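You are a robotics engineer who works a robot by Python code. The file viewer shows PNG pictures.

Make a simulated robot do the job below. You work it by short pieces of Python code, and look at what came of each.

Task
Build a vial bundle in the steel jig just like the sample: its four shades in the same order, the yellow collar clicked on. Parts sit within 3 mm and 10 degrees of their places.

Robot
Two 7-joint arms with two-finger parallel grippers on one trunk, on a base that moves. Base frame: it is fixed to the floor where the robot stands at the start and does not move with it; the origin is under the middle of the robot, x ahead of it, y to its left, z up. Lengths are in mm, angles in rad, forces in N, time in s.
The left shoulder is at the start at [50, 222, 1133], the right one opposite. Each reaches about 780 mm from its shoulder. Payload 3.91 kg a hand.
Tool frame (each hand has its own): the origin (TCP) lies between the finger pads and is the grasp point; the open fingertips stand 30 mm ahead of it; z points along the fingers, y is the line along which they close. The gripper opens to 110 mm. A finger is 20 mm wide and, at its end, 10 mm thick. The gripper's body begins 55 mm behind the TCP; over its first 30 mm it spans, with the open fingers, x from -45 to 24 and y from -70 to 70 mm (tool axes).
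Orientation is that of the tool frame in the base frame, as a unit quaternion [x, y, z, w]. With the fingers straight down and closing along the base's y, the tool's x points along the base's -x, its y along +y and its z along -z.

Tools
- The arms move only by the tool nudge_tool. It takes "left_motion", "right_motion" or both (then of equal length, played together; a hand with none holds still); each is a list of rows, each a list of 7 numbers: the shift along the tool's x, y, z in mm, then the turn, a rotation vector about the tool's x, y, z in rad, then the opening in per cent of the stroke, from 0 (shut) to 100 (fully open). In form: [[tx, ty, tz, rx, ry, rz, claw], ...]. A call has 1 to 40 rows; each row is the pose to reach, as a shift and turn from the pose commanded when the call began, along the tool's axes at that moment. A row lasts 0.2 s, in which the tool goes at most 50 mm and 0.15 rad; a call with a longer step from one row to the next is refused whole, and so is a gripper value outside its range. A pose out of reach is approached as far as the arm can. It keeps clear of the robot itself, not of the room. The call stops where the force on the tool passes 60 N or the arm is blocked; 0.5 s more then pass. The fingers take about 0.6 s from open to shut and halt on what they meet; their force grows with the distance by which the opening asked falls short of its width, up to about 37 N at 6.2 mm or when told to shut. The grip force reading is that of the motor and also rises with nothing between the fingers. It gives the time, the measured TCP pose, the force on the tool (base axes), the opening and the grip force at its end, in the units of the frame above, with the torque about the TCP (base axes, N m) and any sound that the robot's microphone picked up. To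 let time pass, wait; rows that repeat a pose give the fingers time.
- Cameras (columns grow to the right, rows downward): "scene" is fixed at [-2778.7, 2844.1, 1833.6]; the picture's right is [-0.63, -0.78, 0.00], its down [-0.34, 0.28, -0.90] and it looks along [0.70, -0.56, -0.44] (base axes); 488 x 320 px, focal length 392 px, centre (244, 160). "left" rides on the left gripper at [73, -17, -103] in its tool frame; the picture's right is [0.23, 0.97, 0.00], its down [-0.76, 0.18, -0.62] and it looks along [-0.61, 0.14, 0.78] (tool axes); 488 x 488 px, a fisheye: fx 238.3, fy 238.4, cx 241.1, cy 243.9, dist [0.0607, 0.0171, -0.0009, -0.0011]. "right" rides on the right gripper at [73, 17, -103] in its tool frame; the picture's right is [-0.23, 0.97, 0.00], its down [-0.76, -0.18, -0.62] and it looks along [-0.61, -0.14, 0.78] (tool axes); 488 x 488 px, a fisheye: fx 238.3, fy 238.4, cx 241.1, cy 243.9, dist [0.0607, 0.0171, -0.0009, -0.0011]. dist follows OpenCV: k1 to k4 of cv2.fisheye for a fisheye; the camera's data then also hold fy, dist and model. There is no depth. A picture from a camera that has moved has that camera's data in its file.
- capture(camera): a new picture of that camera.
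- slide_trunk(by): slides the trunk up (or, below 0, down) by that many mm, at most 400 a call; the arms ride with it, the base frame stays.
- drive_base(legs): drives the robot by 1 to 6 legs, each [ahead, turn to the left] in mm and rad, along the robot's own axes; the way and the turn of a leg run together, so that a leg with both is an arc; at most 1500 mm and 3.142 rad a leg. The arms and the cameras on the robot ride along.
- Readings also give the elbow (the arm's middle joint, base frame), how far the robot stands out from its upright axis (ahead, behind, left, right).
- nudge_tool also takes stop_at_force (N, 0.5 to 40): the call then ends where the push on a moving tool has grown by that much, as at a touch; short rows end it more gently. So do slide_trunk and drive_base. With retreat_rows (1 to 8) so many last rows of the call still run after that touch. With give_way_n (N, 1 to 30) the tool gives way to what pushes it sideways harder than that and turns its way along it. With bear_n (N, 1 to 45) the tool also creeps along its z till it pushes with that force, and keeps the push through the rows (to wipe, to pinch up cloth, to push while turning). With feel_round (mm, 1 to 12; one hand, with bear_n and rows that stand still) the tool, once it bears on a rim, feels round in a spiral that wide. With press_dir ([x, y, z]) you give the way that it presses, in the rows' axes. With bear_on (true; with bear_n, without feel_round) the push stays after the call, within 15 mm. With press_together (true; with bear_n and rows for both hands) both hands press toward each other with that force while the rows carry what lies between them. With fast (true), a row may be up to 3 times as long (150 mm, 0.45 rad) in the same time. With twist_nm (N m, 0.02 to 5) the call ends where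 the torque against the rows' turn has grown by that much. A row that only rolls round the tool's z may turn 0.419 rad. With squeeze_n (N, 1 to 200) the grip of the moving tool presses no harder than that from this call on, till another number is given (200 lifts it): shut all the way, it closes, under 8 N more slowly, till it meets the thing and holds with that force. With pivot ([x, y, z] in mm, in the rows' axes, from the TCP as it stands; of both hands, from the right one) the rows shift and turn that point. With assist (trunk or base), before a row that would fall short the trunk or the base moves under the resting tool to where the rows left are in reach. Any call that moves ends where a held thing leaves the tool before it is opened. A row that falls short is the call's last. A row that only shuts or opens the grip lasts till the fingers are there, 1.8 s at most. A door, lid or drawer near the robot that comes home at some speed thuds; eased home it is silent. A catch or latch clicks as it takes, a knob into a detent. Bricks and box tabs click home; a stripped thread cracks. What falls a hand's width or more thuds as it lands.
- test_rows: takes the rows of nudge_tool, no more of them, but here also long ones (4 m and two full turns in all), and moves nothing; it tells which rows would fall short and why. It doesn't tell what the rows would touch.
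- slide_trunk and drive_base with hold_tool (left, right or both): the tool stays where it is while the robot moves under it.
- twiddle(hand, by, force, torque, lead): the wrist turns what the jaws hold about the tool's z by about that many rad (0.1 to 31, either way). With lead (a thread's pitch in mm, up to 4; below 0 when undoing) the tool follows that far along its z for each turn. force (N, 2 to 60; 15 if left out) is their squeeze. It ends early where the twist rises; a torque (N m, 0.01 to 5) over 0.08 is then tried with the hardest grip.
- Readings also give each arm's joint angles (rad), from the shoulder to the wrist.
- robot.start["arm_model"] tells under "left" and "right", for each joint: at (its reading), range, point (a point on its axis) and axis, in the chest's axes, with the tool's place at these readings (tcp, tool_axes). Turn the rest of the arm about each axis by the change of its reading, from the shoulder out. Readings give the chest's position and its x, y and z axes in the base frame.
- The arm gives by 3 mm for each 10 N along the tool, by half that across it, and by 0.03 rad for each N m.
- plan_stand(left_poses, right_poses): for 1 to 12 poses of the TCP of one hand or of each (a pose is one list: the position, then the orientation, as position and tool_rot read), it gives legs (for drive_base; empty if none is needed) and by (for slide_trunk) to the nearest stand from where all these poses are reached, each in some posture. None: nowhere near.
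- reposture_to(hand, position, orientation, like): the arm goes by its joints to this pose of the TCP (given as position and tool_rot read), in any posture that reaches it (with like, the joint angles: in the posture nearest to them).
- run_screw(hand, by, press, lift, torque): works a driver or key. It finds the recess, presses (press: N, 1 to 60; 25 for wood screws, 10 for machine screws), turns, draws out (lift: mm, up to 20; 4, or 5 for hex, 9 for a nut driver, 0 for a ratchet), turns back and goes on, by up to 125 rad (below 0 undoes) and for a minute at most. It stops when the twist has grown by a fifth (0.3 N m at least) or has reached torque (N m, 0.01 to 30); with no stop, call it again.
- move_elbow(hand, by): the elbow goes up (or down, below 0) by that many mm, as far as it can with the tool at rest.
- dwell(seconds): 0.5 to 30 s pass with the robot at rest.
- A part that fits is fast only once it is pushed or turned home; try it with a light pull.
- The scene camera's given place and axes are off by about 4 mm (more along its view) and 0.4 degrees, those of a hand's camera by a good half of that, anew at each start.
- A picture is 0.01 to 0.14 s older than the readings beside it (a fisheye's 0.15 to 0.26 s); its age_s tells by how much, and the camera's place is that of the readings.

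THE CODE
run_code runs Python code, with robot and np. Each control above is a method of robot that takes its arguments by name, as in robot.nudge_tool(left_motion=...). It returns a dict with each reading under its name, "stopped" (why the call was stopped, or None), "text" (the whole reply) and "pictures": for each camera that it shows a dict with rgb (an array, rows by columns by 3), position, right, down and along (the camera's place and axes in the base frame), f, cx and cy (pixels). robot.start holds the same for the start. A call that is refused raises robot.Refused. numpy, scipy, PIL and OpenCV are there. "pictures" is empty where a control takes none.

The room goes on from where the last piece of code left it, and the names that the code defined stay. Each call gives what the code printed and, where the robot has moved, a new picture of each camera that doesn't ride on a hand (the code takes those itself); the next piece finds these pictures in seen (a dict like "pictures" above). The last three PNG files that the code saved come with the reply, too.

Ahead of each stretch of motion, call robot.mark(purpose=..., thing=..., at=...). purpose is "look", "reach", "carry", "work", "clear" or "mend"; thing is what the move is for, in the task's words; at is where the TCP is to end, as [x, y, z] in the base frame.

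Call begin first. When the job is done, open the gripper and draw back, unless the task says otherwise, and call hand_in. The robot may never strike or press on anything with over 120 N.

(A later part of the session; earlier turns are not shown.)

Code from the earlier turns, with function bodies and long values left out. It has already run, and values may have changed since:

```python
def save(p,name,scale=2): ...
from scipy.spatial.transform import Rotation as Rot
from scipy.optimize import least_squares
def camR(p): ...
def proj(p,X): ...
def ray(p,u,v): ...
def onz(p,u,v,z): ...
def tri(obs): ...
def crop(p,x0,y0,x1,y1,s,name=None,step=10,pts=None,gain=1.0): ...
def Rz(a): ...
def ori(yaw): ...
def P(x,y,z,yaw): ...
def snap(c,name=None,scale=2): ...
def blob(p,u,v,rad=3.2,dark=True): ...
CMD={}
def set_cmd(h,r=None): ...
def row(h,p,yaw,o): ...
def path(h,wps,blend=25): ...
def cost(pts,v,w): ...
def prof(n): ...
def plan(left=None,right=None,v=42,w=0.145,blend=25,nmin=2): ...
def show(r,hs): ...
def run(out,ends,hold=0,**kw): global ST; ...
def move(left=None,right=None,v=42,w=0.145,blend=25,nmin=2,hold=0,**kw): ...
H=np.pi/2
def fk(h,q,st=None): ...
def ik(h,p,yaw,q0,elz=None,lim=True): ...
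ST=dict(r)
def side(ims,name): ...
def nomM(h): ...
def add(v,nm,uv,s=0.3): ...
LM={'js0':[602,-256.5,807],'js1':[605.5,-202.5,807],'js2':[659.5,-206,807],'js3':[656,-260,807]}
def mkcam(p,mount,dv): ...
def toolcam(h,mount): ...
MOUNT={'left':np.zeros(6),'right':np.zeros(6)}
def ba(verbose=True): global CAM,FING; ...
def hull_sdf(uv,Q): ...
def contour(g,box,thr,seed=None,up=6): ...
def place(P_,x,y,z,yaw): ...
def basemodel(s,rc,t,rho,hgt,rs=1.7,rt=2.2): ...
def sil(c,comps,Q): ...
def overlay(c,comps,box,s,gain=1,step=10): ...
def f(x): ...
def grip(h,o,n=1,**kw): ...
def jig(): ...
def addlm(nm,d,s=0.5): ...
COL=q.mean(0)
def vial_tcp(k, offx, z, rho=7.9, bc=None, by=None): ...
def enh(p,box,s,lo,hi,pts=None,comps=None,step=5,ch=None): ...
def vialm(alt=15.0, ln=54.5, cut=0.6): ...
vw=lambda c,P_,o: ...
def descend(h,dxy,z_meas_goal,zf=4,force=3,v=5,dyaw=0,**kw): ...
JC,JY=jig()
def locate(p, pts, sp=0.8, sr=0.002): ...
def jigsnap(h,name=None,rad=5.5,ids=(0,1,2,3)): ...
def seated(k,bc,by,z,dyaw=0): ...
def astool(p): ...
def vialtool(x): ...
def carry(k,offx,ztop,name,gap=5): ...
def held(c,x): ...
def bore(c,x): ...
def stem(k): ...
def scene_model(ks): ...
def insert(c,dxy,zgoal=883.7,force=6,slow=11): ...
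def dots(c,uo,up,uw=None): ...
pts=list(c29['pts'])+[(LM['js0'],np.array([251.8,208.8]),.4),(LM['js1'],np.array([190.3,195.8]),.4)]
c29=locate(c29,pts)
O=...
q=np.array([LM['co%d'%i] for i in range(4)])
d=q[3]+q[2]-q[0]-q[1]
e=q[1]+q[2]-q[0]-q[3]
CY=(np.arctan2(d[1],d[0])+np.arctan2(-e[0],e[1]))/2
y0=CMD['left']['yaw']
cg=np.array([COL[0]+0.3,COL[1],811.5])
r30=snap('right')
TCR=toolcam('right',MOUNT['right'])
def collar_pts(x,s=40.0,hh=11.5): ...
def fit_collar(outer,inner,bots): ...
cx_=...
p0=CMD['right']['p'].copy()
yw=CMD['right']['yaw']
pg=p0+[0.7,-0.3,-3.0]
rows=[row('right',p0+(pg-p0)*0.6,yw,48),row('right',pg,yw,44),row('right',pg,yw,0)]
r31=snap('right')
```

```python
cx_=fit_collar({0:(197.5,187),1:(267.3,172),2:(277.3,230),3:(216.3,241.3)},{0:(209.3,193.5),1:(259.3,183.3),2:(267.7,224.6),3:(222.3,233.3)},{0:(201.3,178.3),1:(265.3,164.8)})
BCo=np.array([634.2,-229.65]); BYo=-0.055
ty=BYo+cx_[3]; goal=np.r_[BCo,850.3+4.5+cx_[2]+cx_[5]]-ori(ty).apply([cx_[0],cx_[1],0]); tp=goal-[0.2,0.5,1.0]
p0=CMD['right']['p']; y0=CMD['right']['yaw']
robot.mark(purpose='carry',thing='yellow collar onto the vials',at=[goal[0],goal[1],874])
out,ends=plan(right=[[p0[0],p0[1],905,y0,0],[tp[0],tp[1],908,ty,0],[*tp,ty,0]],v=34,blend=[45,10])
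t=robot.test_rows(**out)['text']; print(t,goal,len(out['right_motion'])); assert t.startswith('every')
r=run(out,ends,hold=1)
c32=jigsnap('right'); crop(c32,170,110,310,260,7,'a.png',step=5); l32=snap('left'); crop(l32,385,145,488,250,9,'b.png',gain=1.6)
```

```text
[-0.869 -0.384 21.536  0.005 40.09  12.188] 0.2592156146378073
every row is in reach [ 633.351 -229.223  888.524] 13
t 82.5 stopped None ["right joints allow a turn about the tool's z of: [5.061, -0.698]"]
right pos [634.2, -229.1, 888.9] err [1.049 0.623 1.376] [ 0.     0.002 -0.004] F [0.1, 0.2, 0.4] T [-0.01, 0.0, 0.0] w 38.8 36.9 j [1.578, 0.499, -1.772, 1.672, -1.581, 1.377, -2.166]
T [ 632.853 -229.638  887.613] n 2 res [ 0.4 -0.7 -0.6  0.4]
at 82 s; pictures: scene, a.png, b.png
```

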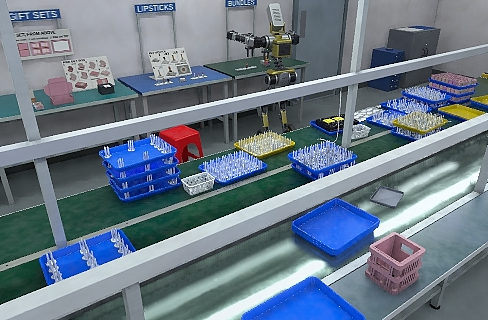

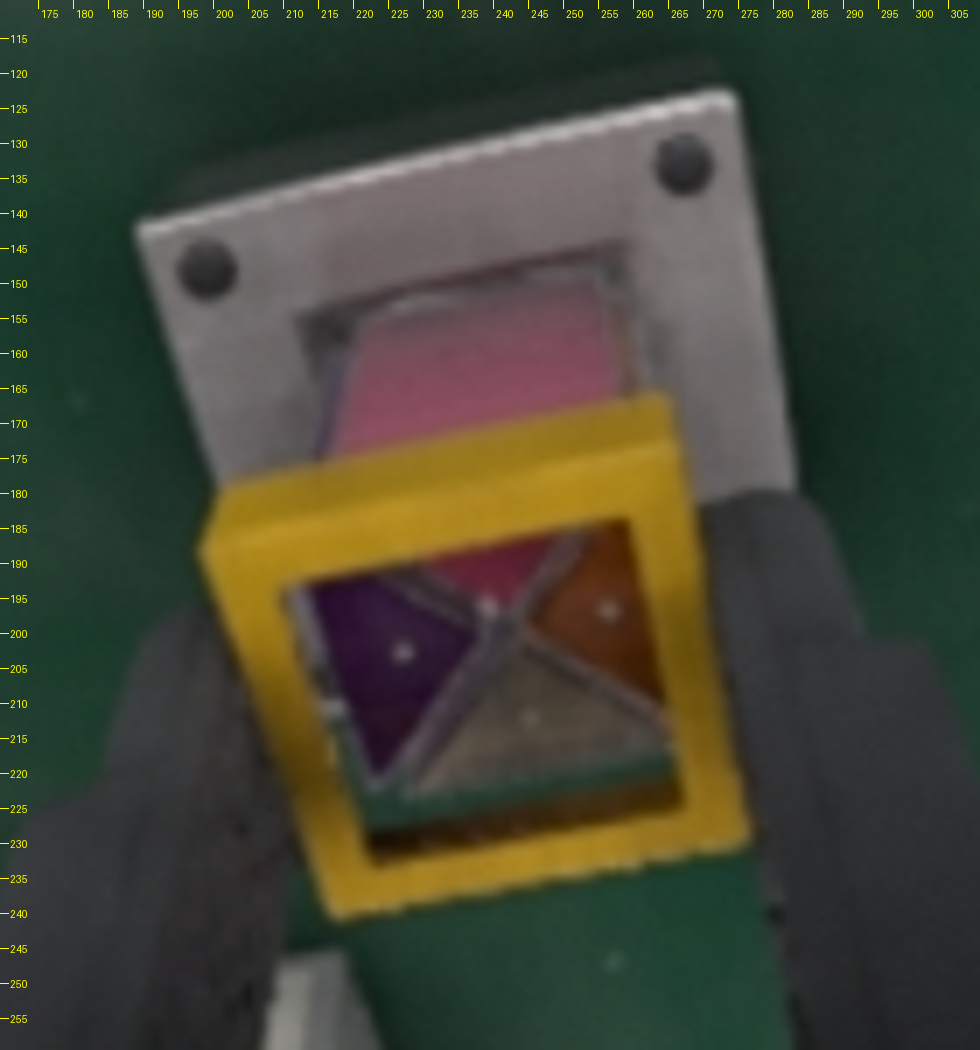

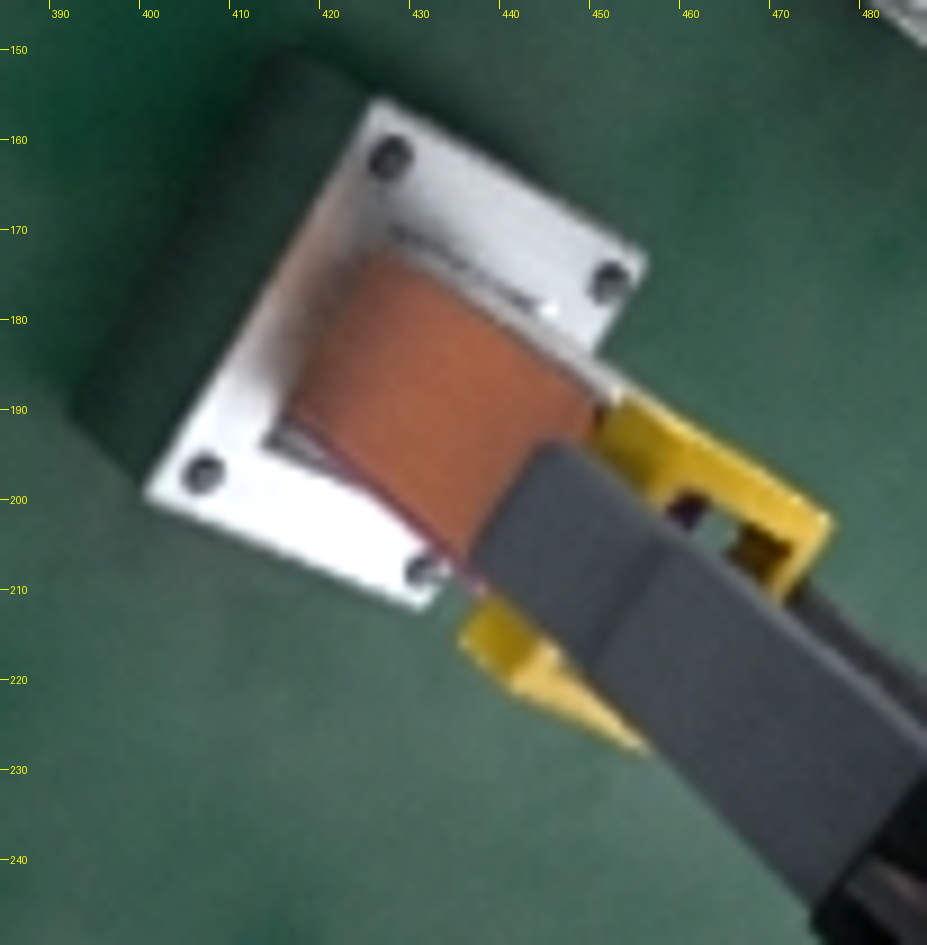

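```python
ds=[blob(c32,227.2,202.7,2.6,False),blob(c32,256.6,196.7,2.6,False),blob(c32,245.4,211.9,2.2,False)]
for z in (37,38,39):
    q=[onz(TCR,*u,z) for u in ds]; cen=(q[0]+q[1])/2; d=q[1]-q[0]
    cor=[onz(TCR,u,v,z) for u,v in [(223,222),(227,223.5),(265,216.5),(212.5,194)]]
    print(z,'centre',cen,'span',np.linalg.norm(d),'yaw',np.arctan2(-d[0],d[1]),'far',q[2],np.round(cor,1).tolist())
print('collar',cx_)
pts=[(LM['js%d'%i],blob(l32,*u,3.2),0.25) for i,u in zip((2,3,1),[(428,162),(452.2,175.6),(407,197.2)])]
cl=locate(l32,pts); print(cl['res'].round(1),cl['dv'])
ct,cb,ci=collar_pts(cx_[:4],cx_[4],cx_[5])
W=lambda P_: vw(c32,P_,0)
print('collar centre world',W(cb).mean(0))
overlay(cl,[W(ct),W(cb)]+[seated(k,BCo,BYo,850.3)[0] for k in range(4)],(405,160,488,240),11,gain=1.6,step=5).save('a.png')
```

```text
37 centre [-2.62   0.387 37.   ] span 19.6796148235622 yaw -0.007834805570011328 far [-12.724   0.674  37.   ] [[-16.9, -16.2, 37.0], [-18.8, -13.8, 37.0], [-18.9, 13.2, 37.0], [5.7, -17.1, 37.0]]
38 centre [-3.142  0.267 38.   ] span 19.82151796008586 yaw -0.007834805570011875 far [-13.319   0.556  38.   ] [[-17.5, -16.4, 38.0], [-19.4, -14.0, 38.0], [-19.5, 13.1, 38.0], [5.2, -17.3, 38.0]]
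39 centre [-3.663  0.147 39.   ] span 19.96342109660952 yaw -0.007834805570011701 far [-13.913   0.438  39.   ] [[-18.2, -16.7, 39.0], [-20.0, -14.2, 39.0], [-20.2, 13.1, 39.0], [4.8, -17.6, 39.0]]
collar [-0.869 -0.384 21.536  0.005 40.09  12.188]
[ 2.8  0.5 -5.  -1.3  1.8  0.9] [-0.381 -0.707 -0.625  0.003  0.001 -0.001]
collar centre world [ 633.617 -230.066  853.886]
at 82 s; pictures: a.png
```

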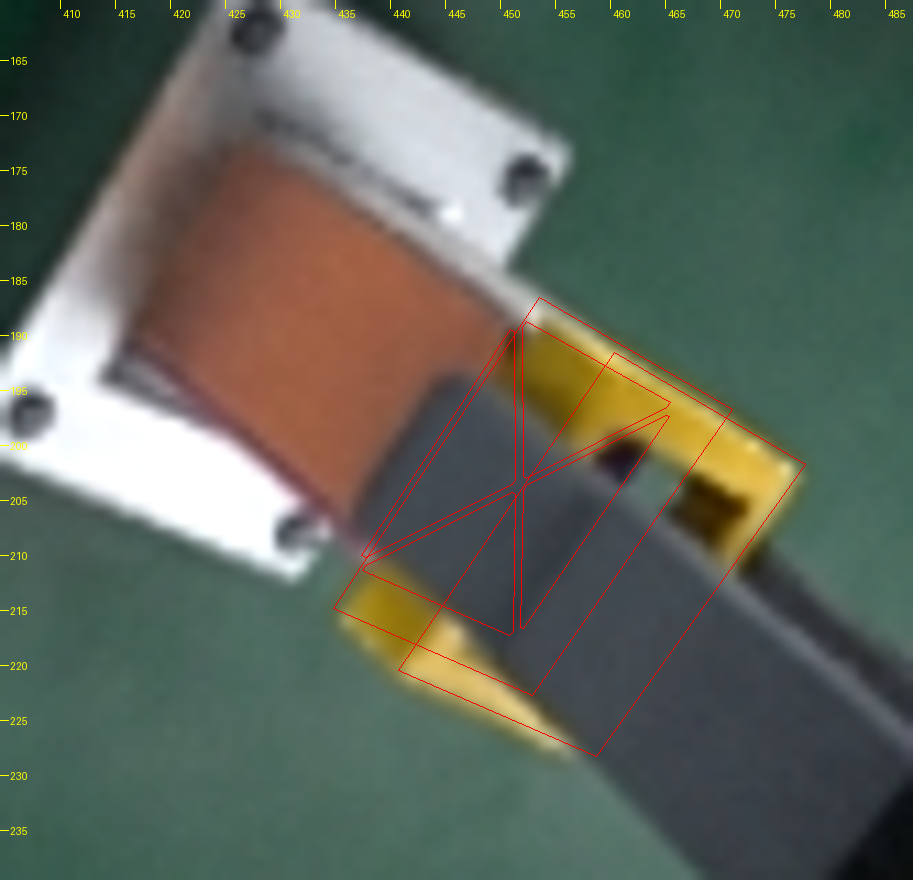

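```python
p0=CMD['right']['p'].copy(); yw=CMD['right']['yaw']
robot.mark(purpose='carry',thing='yellow collar onto the vials',at=[634.4,-229,874])
r=move(right=[[p0[0]+1.5,p0[1]+0.65,p0[2]-2.0,yw,0]],v=2)
c33=jigsnap('right')
g=[proj(TCR,[-0.9,-0.4+s*9.85,35.2]) for s in (-1,1)]
ds=[blob(c33,*u,2.8,False) for u in g]; print(g,ds)
for z in (34.5,35.5):
    q=[onz(TCR,*u,z) for u in ds]; d=q[1]-q[0]; print(z,(q[0]+q[1])/2,np.linalg.norm(d),np.arctan2(-d[0],d[1]))
l33=snap('left')
side([crop(c33,190,140,290,250,7,step=5,gain=1.2,pts=g),crop(l33,415,165,488,240,9,gain=1.6,step=5)],'a.png')
```

```text
t 83.2 stopped None ["right joints allow a turn about the tool's z of: [5.061, -0.698]"]
right pos [635.1, -230.5, 886.3] err [ 0.449 -1.427  0.776] [ 0.     0.002 -0.002] F [0.3, -0.3, 0.0] T [-0.01, 0.01, -0.02] w 38.8 37.0 j [1.574, 0.494, -1.772, 1.663, -1.581, 1.374, -2.171]
T [ 634.014 -230.445  886.083] n 2 res [-0.1 -0.2  0.  -0. ]
[array([225.095, 201.874]), array([254.808, 195.912])] [array([227.741, 201.797]), array([257.335, 195.931])]
34.5 [-0.886  1.319 34.5  ] 19.48667555874325 0.0011980930971283363
35.5 [-1.404  1.204 35.5  ] 19.62976693503359 0.0011980930971286627
at 83 s; pictures: scene, a.png
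```

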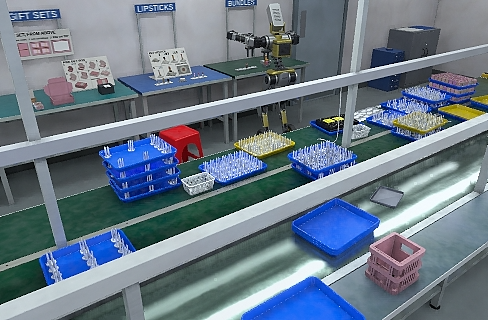

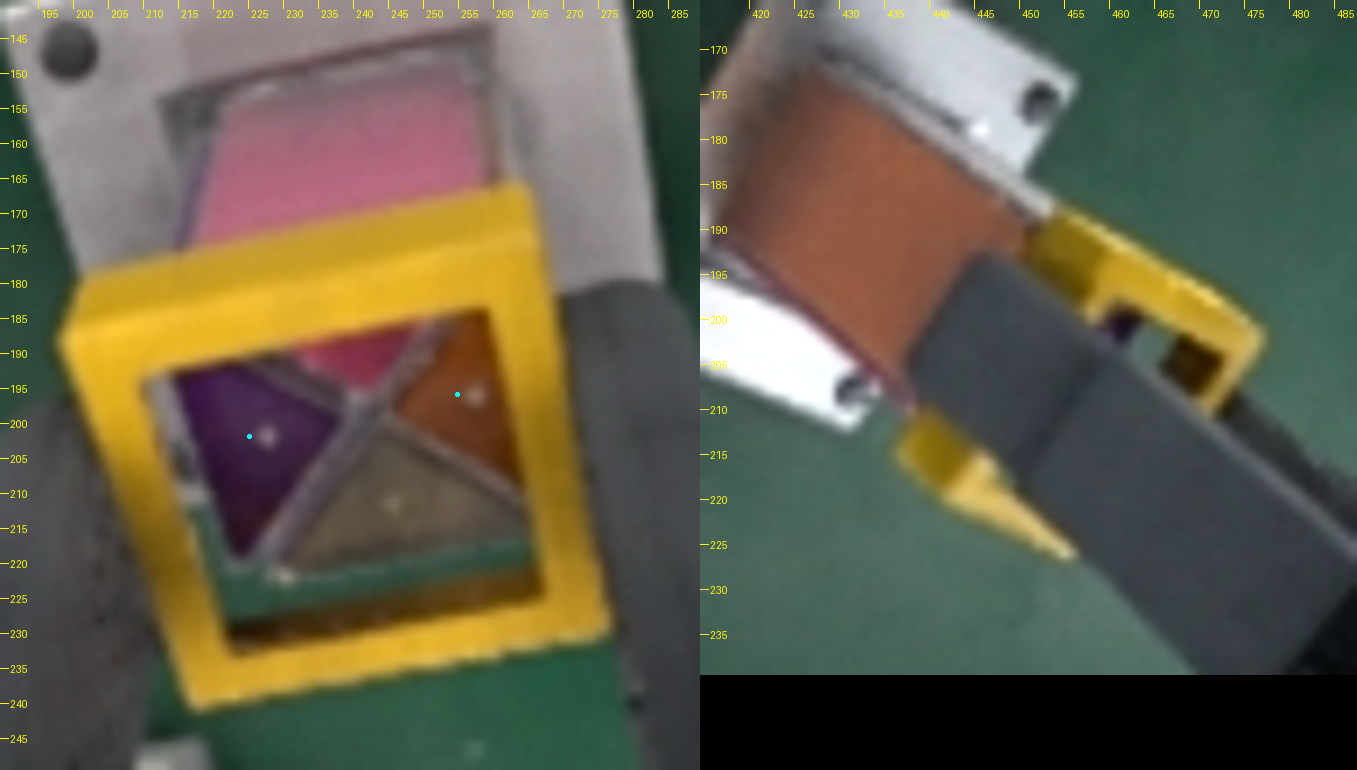

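```python
p0=CMD['right']['p'].copy()
r=move(right=[[p0[0]+0.3,p0[1]+1.5,p0[2]-0.5,yw,0]],v=2)
c34=jigsnap('right')
g=[proj(TCR,[-0.9,-0.2+s*9.85,34.7]) for s in (-1,1)]
ds=[blob(c34,*u,2.8,False) for u in g]; print(g,ds)
for z in (34,35):
    q=[onz(TCR,*u,z) for u in ds]; d=q[1]-q[0]; print(z,(q[0]+q[1])/2,np.linalg.norm(d),np.arctan2(-d[0],d[1]))
side([crop(c34,190,140,290,250,7,step=5,gain=1.2,pts=g)],'a.png')
```

```text
t 83.7 stopped None ["right joints allow a turn about the tool's z of: [5.061, -0.698]"]
right pos [634.2, -228.0, 885.4] err [-0.751 -0.427  0.376] [ 0.     0.002 -0.002] F [-0.1, 0.3, -0.6] T [0.02, 0.0, 0.0] w 38.8 36.7 j [1.573, 0.49, -1.772, 1.663, -1.585, 1.374, -2.166]
T [ 634.833 -229.74   885.697] n 2 res [-0.2 -0.3 -0.1  0.5]
[array([225.347, 202.183]), array([255.15 , 196.211])] [array([226.247, 201.148]), array([256.076, 195.13 ])]
34 [ 0.081  0.631 34.   ] 19.55939675895887 -0.0014937908084471793
35 [-0.433  0.51  35.   ] 19.70355139610537 -0.0014937908084472768
at 84 s; pictures: scene, a.png
```

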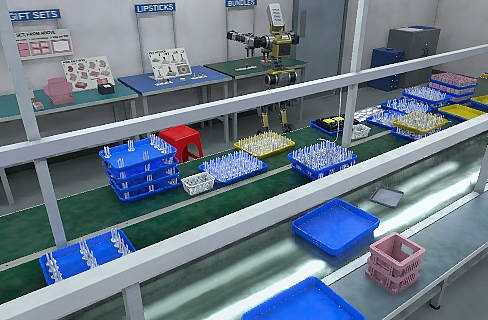

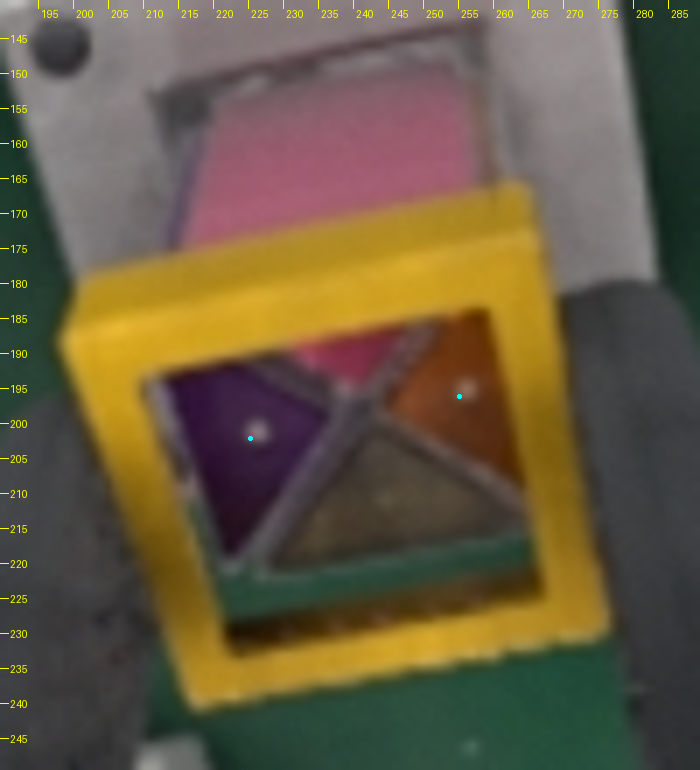

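```python
p0=CMD['right']['p'].copy()
robot.mark(purpose='work',thing='yellow collar onto the vials',at=[634.4,-229.2,873.5])
zs=np.r_[0.5,1.5,np.arange(3,15.1,1.5)]
rows=[row('right',p0+[-0.3,0.7,-z],yw,0) for z in zs]; e=np.r_[p0+[-0.3,0.7,-zs[-1]],yw,0]
r=run({'right_motion':rows},{'right':e},stop_at_force=8)
if r['stopped']: CMD['right']['p']=np.array([e[0],e[1],r['right_position'][2]])
c35=jigsnap('right'); l35=snap('left')
side([crop(c35,190,140,290,250,7,step=5,gain=1.2),crop(l35,415,165,488,240,9,gain=1.6,step=5)],'a.png')
```

```text
t 85.5 stopped stopped in row 7 (right hand): the force on the tool changed by as much as was asked; the commanded pose now lies on the row's line, as far along as the tool got ["right joints allow a turn about the tool's z of: [5.061, -0.698]", "stopped in row 7 (right hand): the force on the tool changed by as much as was asked; the commanded pose now lies on the row's line, as far along as the tool got"]
right pos [634.9, -228.0, 884.7] err [0. 0. 0.] [ 0.     0.002 -0.002] F [-0.6, 0.2, 1.6] T [-0.04, 0.05, -0.02] w 38.8 37.6 j [1.569, 0.487, -1.773, 1.66, -1.588, 1.37, -2.164]
T [ 634.873 -227.323  883.214] n 2 res [ 0.9 -0.2 -0.8  0.1]
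at 86 s; pictures: scene, a.png
```

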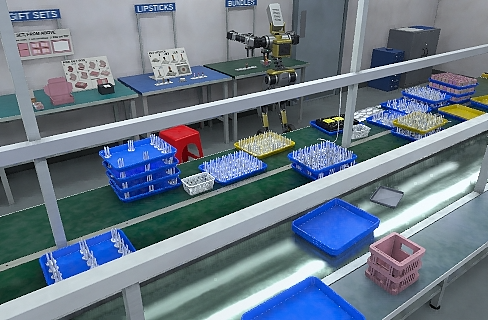

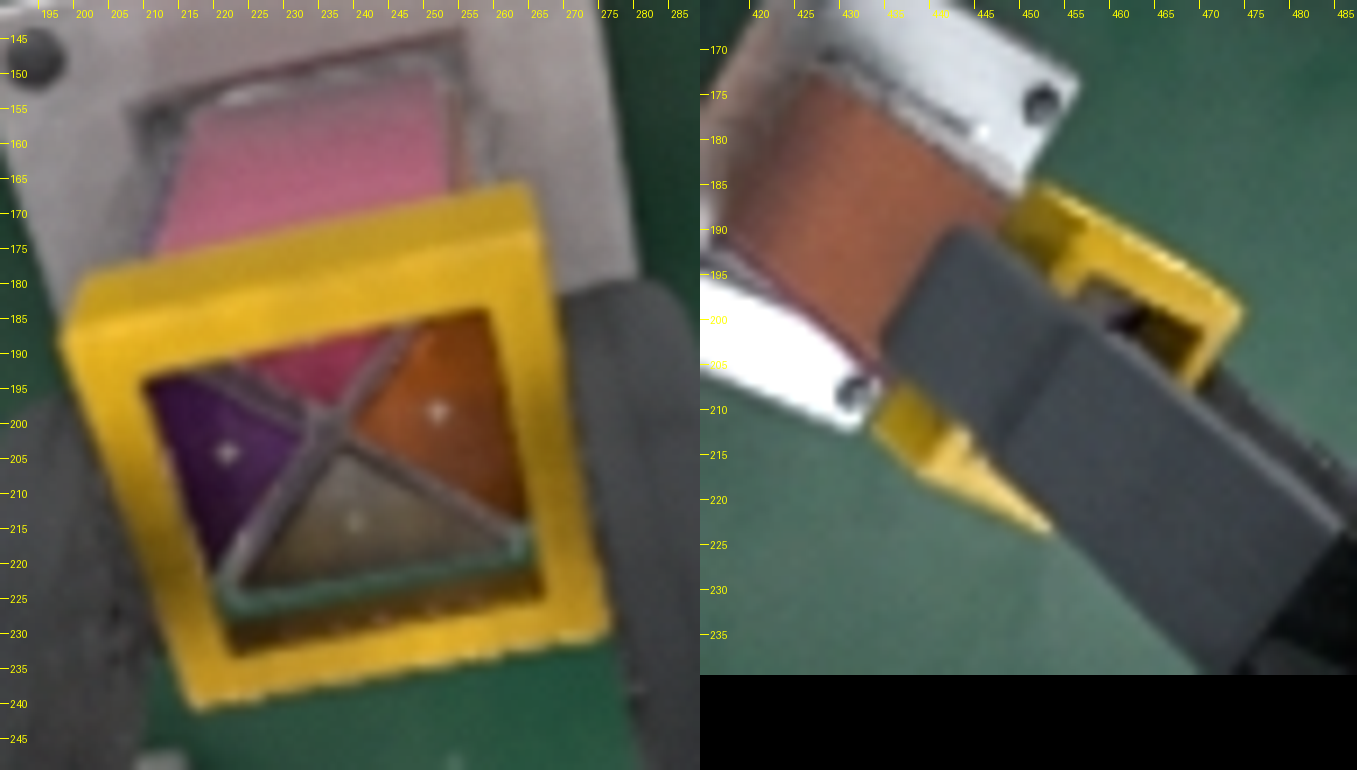

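```python
def bundle_in_tool(c,guess,zs):
    ds=[blob(c,*u,2.8,False) for u in guess]
    for z in zs:
        q=[onz(TCR,*u,z) for u in ds]; d=q[1]-q[0]; print(z,(q[0]+q[1])/2,np.linalg.norm(d).round(2),np.arctan2(-d[0],d[1]).round(3))
    return ds
bundle_in_tool(c35,[(222,204.2),(252.2,198.3)],(32,33,34))
p0=CMD['right']['p'].copy()
robot.mark(purpose='mend',thing='yellow collar onto the vials',at=[634.6,-229.2,884.5])
r=move(right=[[p0[0],p0[1]-0.3,p0[2]+0.8,yw,0],[p0[0]-0.1,p0[1]-1.7,p0[2]+0.8,yw,0]],v=2,blend=0.3)
c36=jigsnap('right')
g=[proj(TCR,[-0.9,-0.6+s*9.85,33.8]) for s in (-1,1)]
ds=bundle_in_tool(c36,g,(33,34,35))
side([crop(c36,190,140,290,250,7,step=5,gain=1.2,pts=g)],'a.png')
```

```text
32 [-0.465 -2.133 32.   ] 19.45 0.007
33 [-0.99  -2.277 33.   ] 19.6 0.007
34 [-1.515 -2.42  34.   ] 19.74 0.007
t 86.4 stopped None ["right joints allow a turn about the tool's z of: [5.061, -0.698]"]
right pos [636.0, -227.4, 883.5] err [ 1.449  1.173 -2.   ] [0.    0.002 0.   ] F [0.0, -0.6, -0.4] T [0.0, -0.02, -0.01] w 38.8 37.1 j [1.569, 0.49, -1.772, 1.66, -1.588, 1.372, -2.166]
T [ 634.92  -228.658  883.04 ] n 2 res [-0.  -0.6 -0.3  0.4]
33 [-1.101 -0.495 33.   ] 16.1 0.027
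34 [-1.627 -0.625 34.   ] 16.22 0.027
35 [-2.153 -0.755 35.   ] 16.34 0.027
at 86 s; pictures: scene, a.png
```

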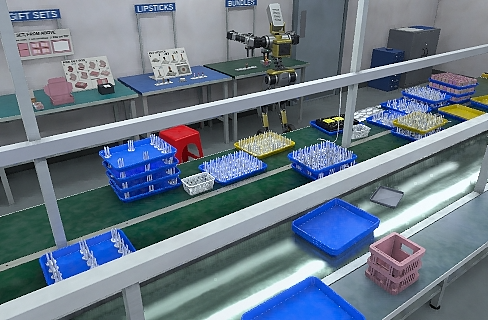

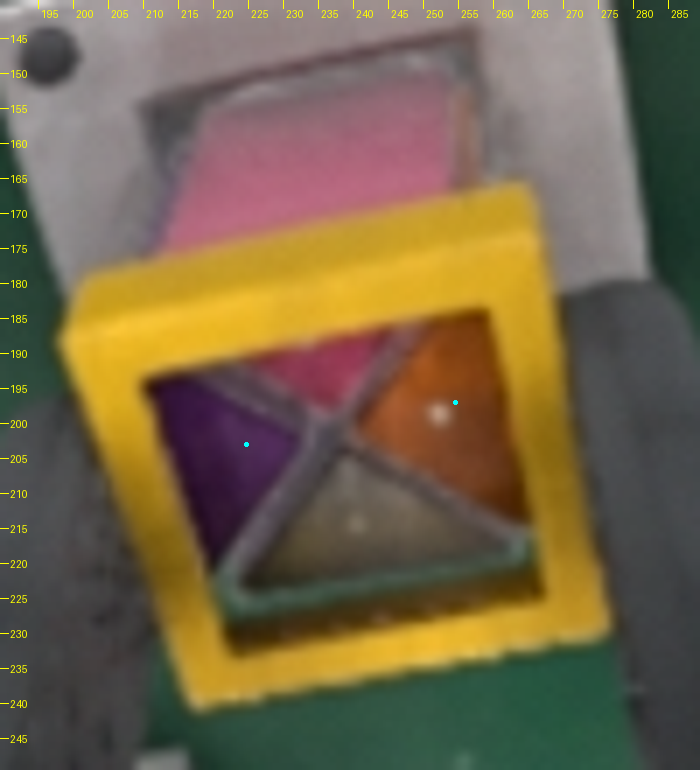

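```python
p0=CMD['right']['p'].copy()
robot.mark(purpose='mend',thing='yellow collar onto the vials',at=[634.6,-229.2,885.5])
r=move(right=[[p0[0],p0[1]-0.3,p0[2]+2.5,yw,0]],v=2)
c37=jigsnap('right')
side([crop(c37,190,140,290,250,8,step=5,gain=1.2)],'a.png')
```

```text
t 87.0 stopped None ["right joints allow a turn about the tool's z of: [5.061, -0.698]"]
right pos [634.1, -226.9, 886.4] err [-0.451  1.973 -1.6  ] [0.    0.002 0.   ] F [-0.2, 0.9, -0.7] T [0.0, 0.03, 0.0] w 38.8 36.7 j [1.573, 0.49, -1.768, 1.663, -1.583, 1.375, -2.166]
T [ 635.231 -228.291  885.58 ] n 2 res [ 0.5 -0.6 -0.7  0.8]
at 87 s; pictures: scene, a.png
```

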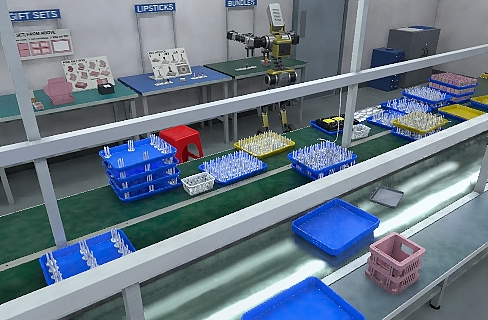

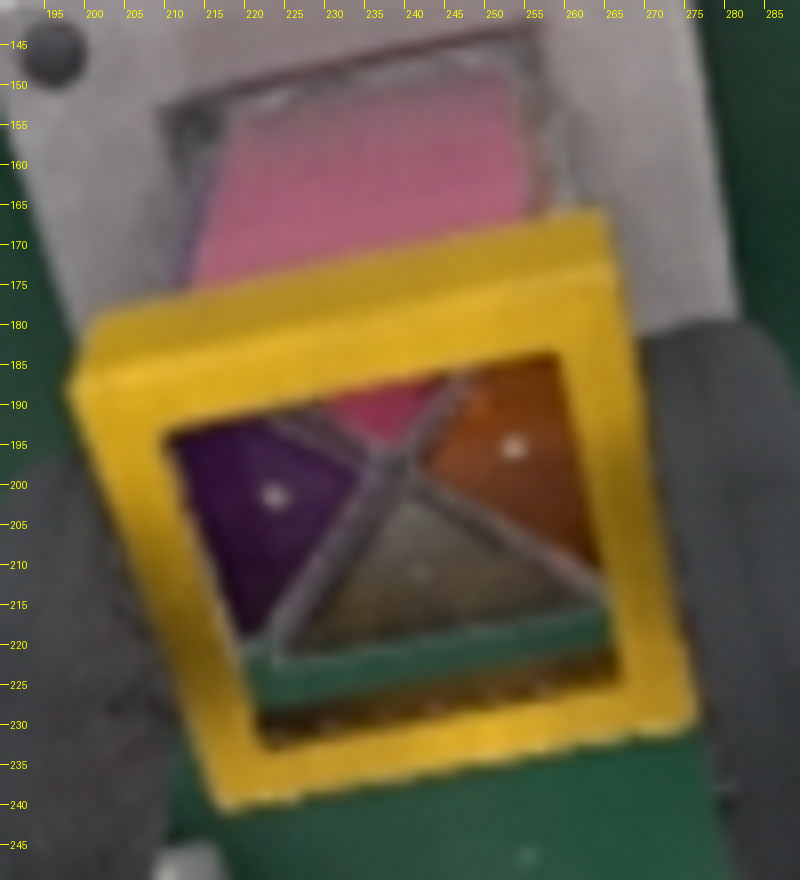

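```python
bundle_in_tool(c37,[(223.9,201.4),(253.7,195.4)],(34.5,35.5))
p0=CMD['right']['p'].copy()
robot.mark(purpose='work',thing='yellow collar onto the vials',at=[634.4,-229.2,873.5])
zs=np.r_[0.8,1.8,2.8,3.8,5,6.5,8,9.5,11,12.5,14,15.5]
rows=[row('right',p0+[-0.1,0,-z],yw,0) for z in zs]; e=np.r_[p0+[-0.1,0,-zs[-1]],yw,0]
r=run({'right_motion':rows},{'right':e},stop_at_force=8)
if r['stopped']: CMD['right']['p']=np.array([e[0],e[1],r['right_position'][2]])
c38=jigsnap('right'); l38=snap('left')
side([crop(c38,190,140,290,250,7,step=5,gain=1.2),crop(l38,415,165,488,240,9,gain=1.6,step=5)],'a.png')
```

```text
34.5 [-0.083 -0.958 34.5  ] 19.7 -0.004
35.5 [-0.596 -1.09  35.5  ] 19.84 -0.004
t 89.6 stopped None ["right joints allow a turn about the tool's z of: [5.236, -0.698]", 'heard: snap']
right pos [635.1, -228.3, 873.1] err [0.649 0.573 0.6  ] [0.    0.002 0.   ] F [-0.2, -1.4, 5.6] T [0.02, 0.04, 0.0] w 38.8 36.5 j [1.55, 0.485, -1.782, 1.651, -1.606, 1.354, -2.168]
T [ 635.112 -228.881  873.175] n 2 res [-0.2 -0.6  0.1  0.6]
at 90 s; pictures: scene, a.png
```

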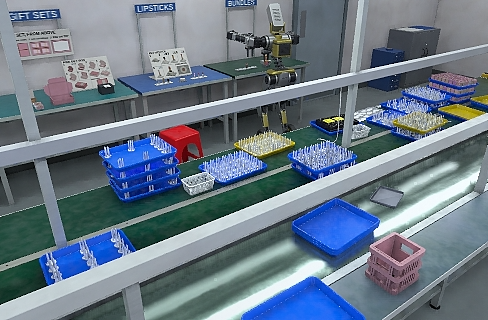

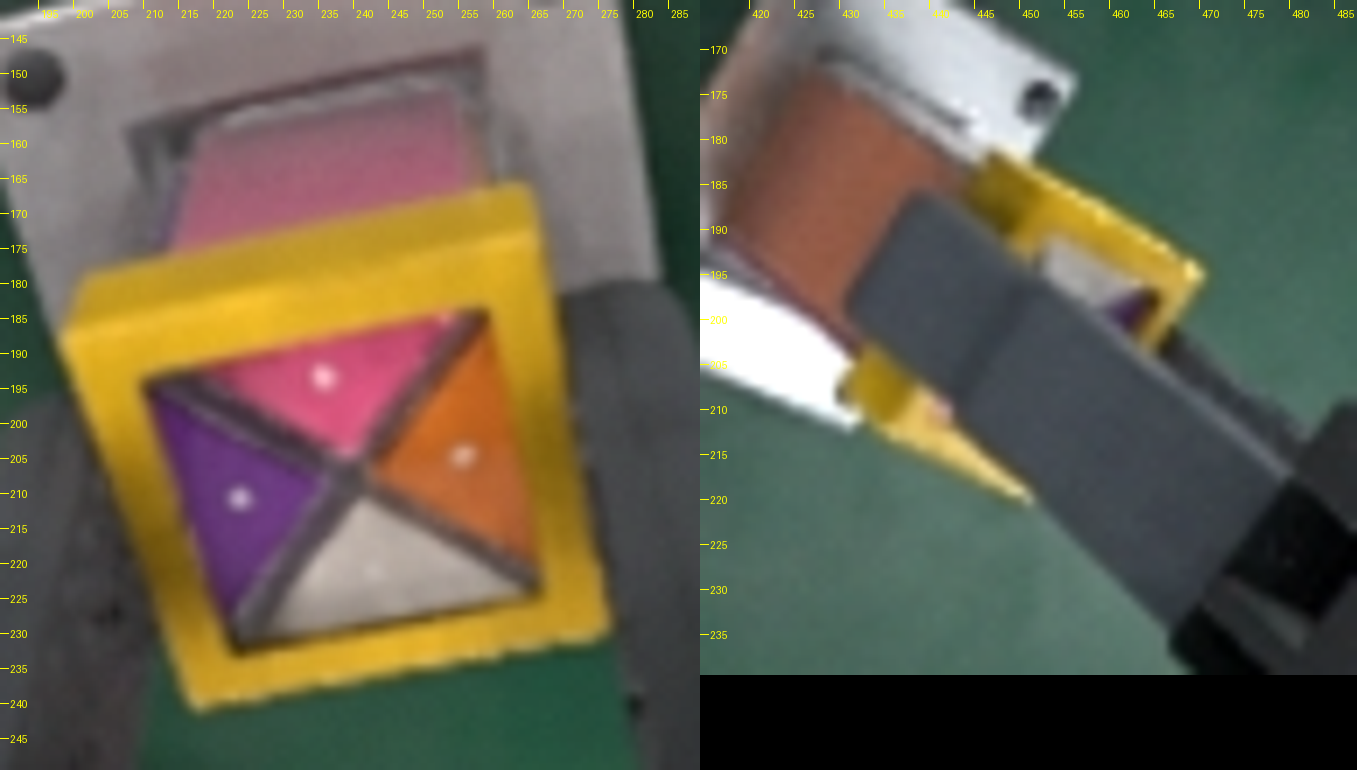

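```python
bundle_in_tool(c38,[(223.8,210.8),(255.7,204.6)],(22.5,23.5,24.5))
p0=CMD['right']['p'].copy()
robot.mark(purpose='work',thing='yellow collar: press home',at=[634.6,-229,872.5])
rows=[row('right',p0+[0,0,-z],yw,0) for z in (1.5,3,3,3)]
r=run({'right_motion':rows},{'right':np.r_[p0+[0,0,-3],yw,0]})
c39=jigsnap('right'); bundle_in_tool(c39,[(223.8,210.8),(255.7,204.6)],(22.5,23.5))
robot.mark(purpose='work',thing='yellow collar: light pull',at=[634.6,-229,877])
p1=p0+[0,0,5]
r=move(right=[[*p1,yw,0]],v=3,hold=1)
c40=jigsnap('right'); bundle_in_tool(c40,[(223.8,210.8),(255.7,204.6)],(22.5,23.5)); l40=snap('left')
side([crop(c39,190,135,290,250,6,step=5,gain=1.2),crop(c40,190,135,290,250,6,step=5,gain=1.2)],'a.png')
side([crop(l38,400,155,480,230,8,gain=1.6,step=5),crop(l40,400,155,480,230,8,gain=1.6,step=5)],'b.png')
```

```text
22.5 [-0.149 -0.257 22.5  ] 19.56 0.005
23.5 [-0.711 -0.396 23.5  ] 19.72 0.005
24.5 [-1.274 -0.535 24.5  ] 19.87 0.005
t 90.5 stopped None ["right joints allow a turn about the tool's z of: [5.236, -0.698]"]
right pos [635.3, -228.2, 873.0] err [0.849 0.673 3.5  ] [0.    0.002 0.   ] F [-2.0, -0.5, 11.2] T [-0.09, 0.13, 0.0] w 38.8 36.7 j [1.548, 0.483, -1.78, 1.648, -1.606, 1.356, -2.169]
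T [ 635.293 -228.661  872.888] n 2 res [-0.1 -0.7 -0.   0.7]
22.5 [-0.391 -0.452 22.5  ] 19.56 0.002
23.5 [-0.956 -0.593 23.5  ] 19.72 0.002
t 91.8 stopped None ["right joints allow a turn about the tool's z of: [5.061, -0.698]"]
right pos [635.4, -228.8, 875.8] err [ 0.949  0.073 -1.7  ] [0.    0.004 0.   ] F [-0.4, 0.4, 0.0] T [0.01, -0.01, 0.02] w 38.8 36.7 j [1.553, 0.487, -1.777, 1.653, -1.602, 1.36, -2.169]
T [ 635.161 -228.748  875.052] n 2 res [ 0.3 -0.3 -0.3  0.2]
22.5 [-0.379 -0.43  22.5  ] 19.61 0.002
23.5 [-0.944 -0.571 23.5  ] 19.77 0.002
at 92 s; pictures: scene, a.png, b.png
```

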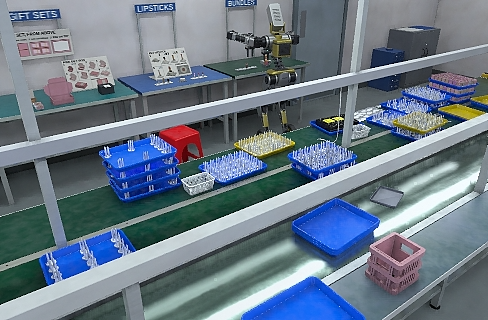

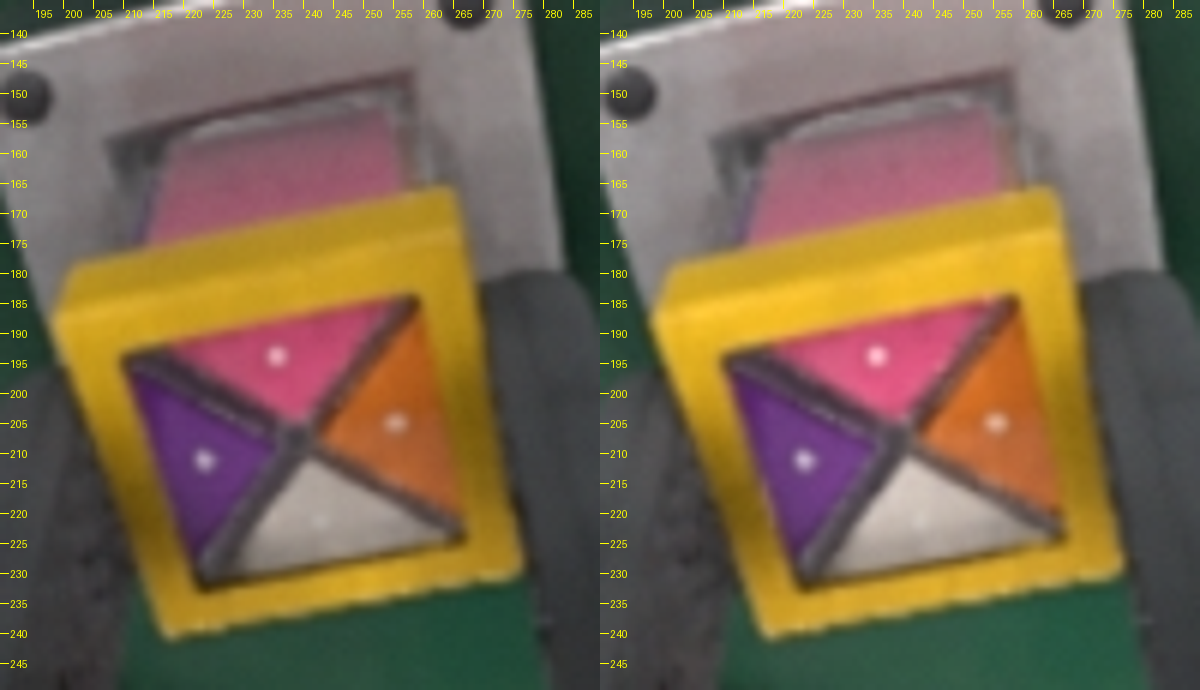

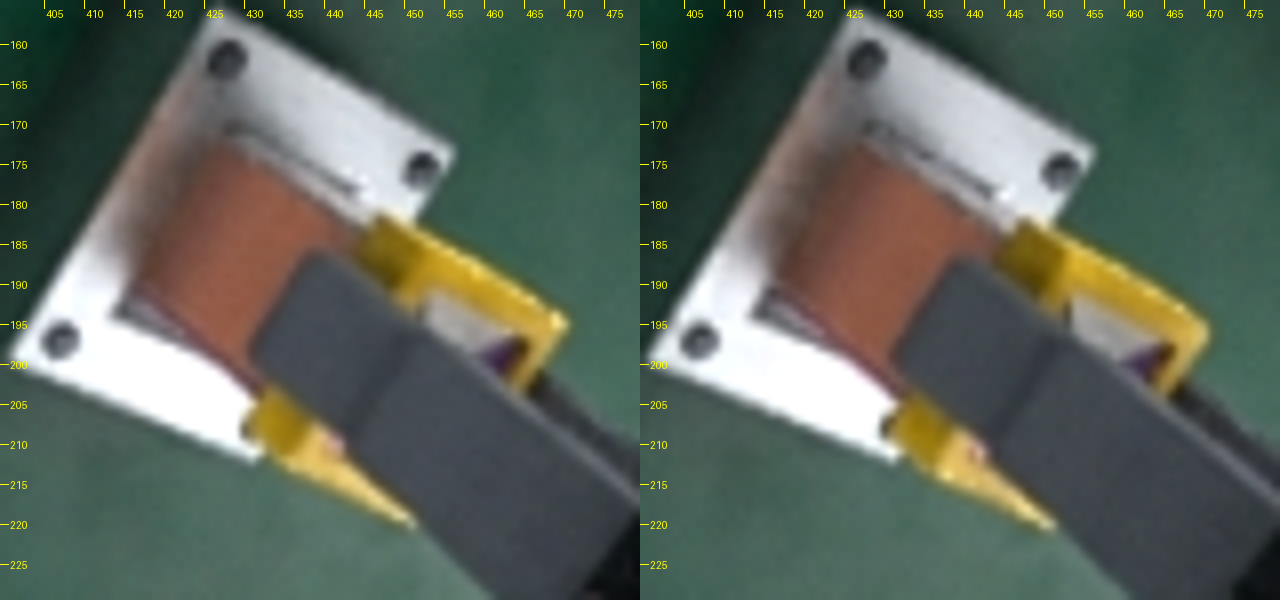

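```python
p0=CMD['right']['p'].copy(); p1=np.array([p0[0]-0.7,p0[1]-0.9,873.3])
robot.mark(purpose='carry',thing='vial bundle back onto the jig floor',at=[634.4,-229.8,873])
r=move(right=[[p1[0],p1[1],876.3,yw,0],[*p1,yw,0]],v=2,blend=0.5,hold=1)
c41=jigsnap('right')
print(c41['T']+c41['Rt']@np.array([-0.87,-0.38,21.5]), JC)
if r['right_force'][2]>0.8 or c41['T'][2]<873.8:
    robot.mark(purpose='clear',thing='yellow collar',at=[634.4,-229.8,873])
    r=grip('right',58)
    c42=jigsnap('right'); crop(c42,175,125,305,255,8,'a.png',step=5,gain=1.2)
```

```text
t 92.9 stopped None ["right joints allow a turn about the tool's z of: [5.061, -0.698]"]
right pos [634.6, -228.8, 873.2] err [ 0.849  0.973 -0.1  ] [0.    0.004 0.   ] F [-0.3, 0.2, 3.1] T [-0.04, 0.03, 0.03] w 38.8 37.0 j [1.548, 0.49, -1.78, 1.655, -1.606, 1.356, -2.169]
T [ 634.691 -229.769  872.872] n 2 res [ 0.  -0.6 -0.2  0.6]
[ 635.457 -230.193  851.369] [ 634.343 -230.481  803.801]
t 93.5 stopped None ["right joints allow a turn about the tool's z of: [5.061, -0.698]"]
right pos [634.7, -230.3, 871.8] err [ 0.949 -0.527 -1.5  ] [0.    0.004 0.   ] F [-0.5, 1.2, -0.9] T [0.03, 0.02, 0.0] w 63.6 0.0 j [1.546, 0.494, -1.782, 1.656, -1.609, 1.351, -2.169]
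T [ 634.018 -230.491  871.629] n 3 res [ 0.5 -1.3 -0.7  0.3  0.1  1. ]
at 94 s; pictures: scene, a.png
```

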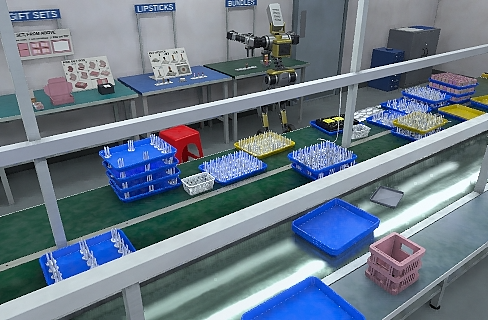

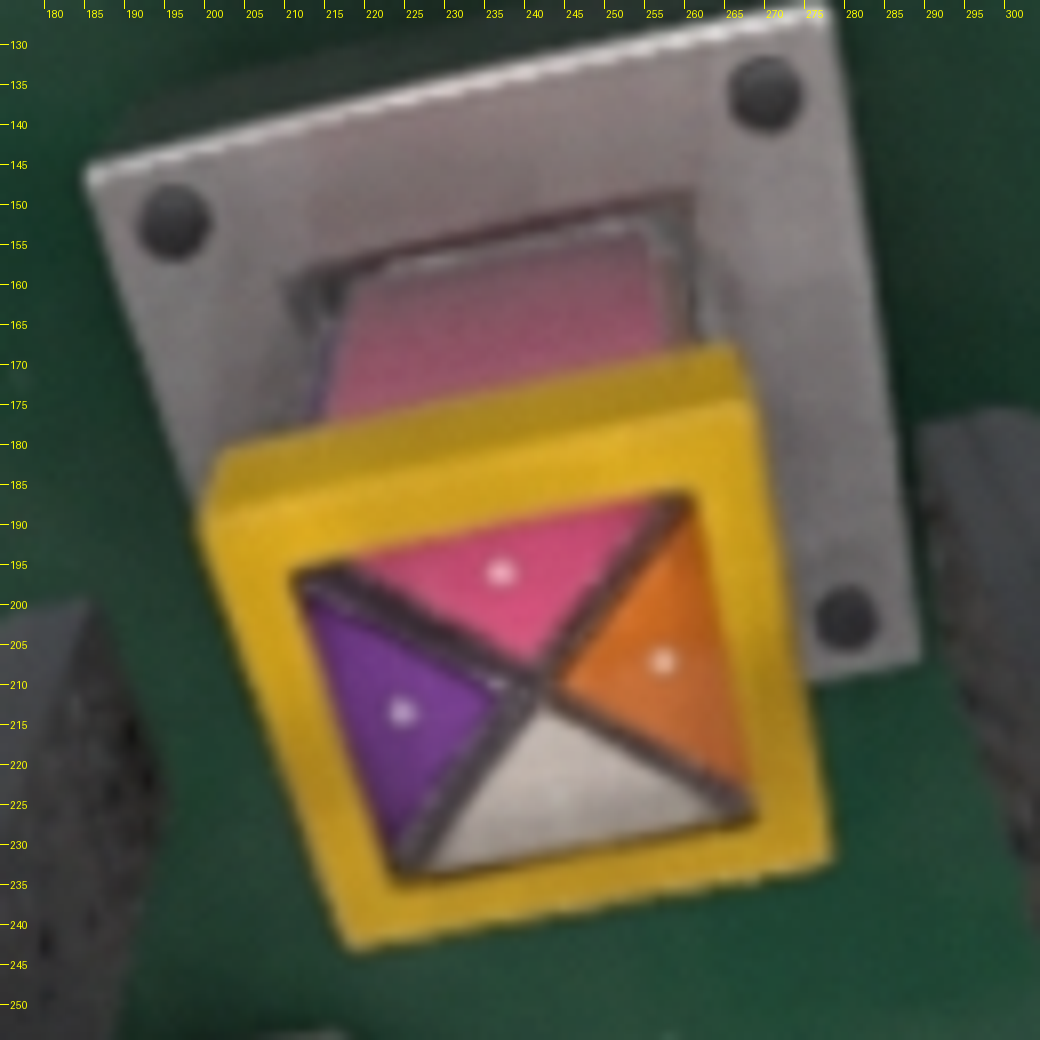

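```python
p0=CMD['right']['p'].copy()
robot.mark(purpose='clear',thing='vial bundle',at=[640,-300,1000])
r=move(right=[[p0[0],p0[1],930,yw,62],[640,-300,1000,yw,100]],v=35,blend=20)
c43=jigsnap('right'); l43=snap('left'); save(c43,'a.png')
uv=proj(c43,[[634,-230,850],[757,-338,873]]); print(uv)
def box(u,n=38): return (int(u[0]-n),int(u[1]-n-8),int(u[0]+n),int(u[1]+n-8))
side([crop(c43,*box(uv[0]),8,step=5,gain=1.1),crop(l43,400,150,480,226,8,gain=1.6,step=5)],'b.png')
```

```text
t 95.3 stopped None ["right joints allow a turn about the tool's z of: [5.411, -0.524]"]
right pos [640.7, -300.1, 998.0] err [ 0.7 -0.1 -2. ] [0.    0.004 0.   ] F [0.1, -0.4, -0.6] T [-0.01, 0.0, -0.03] w 109.9 0.1 j [1.747, 0.654, -1.648, 1.634, -1.428, 1.595, -2.365]
T [ 640.722 -300.053  999.555] n 4 res [ 0.  -1.8 -4.  -0.8  4.2  5.6 -0.1 -2.5]
[[304.25  126.548]
 [236.804 250.813]]
at 95 s; pictures: scene, a.png, b.png
```

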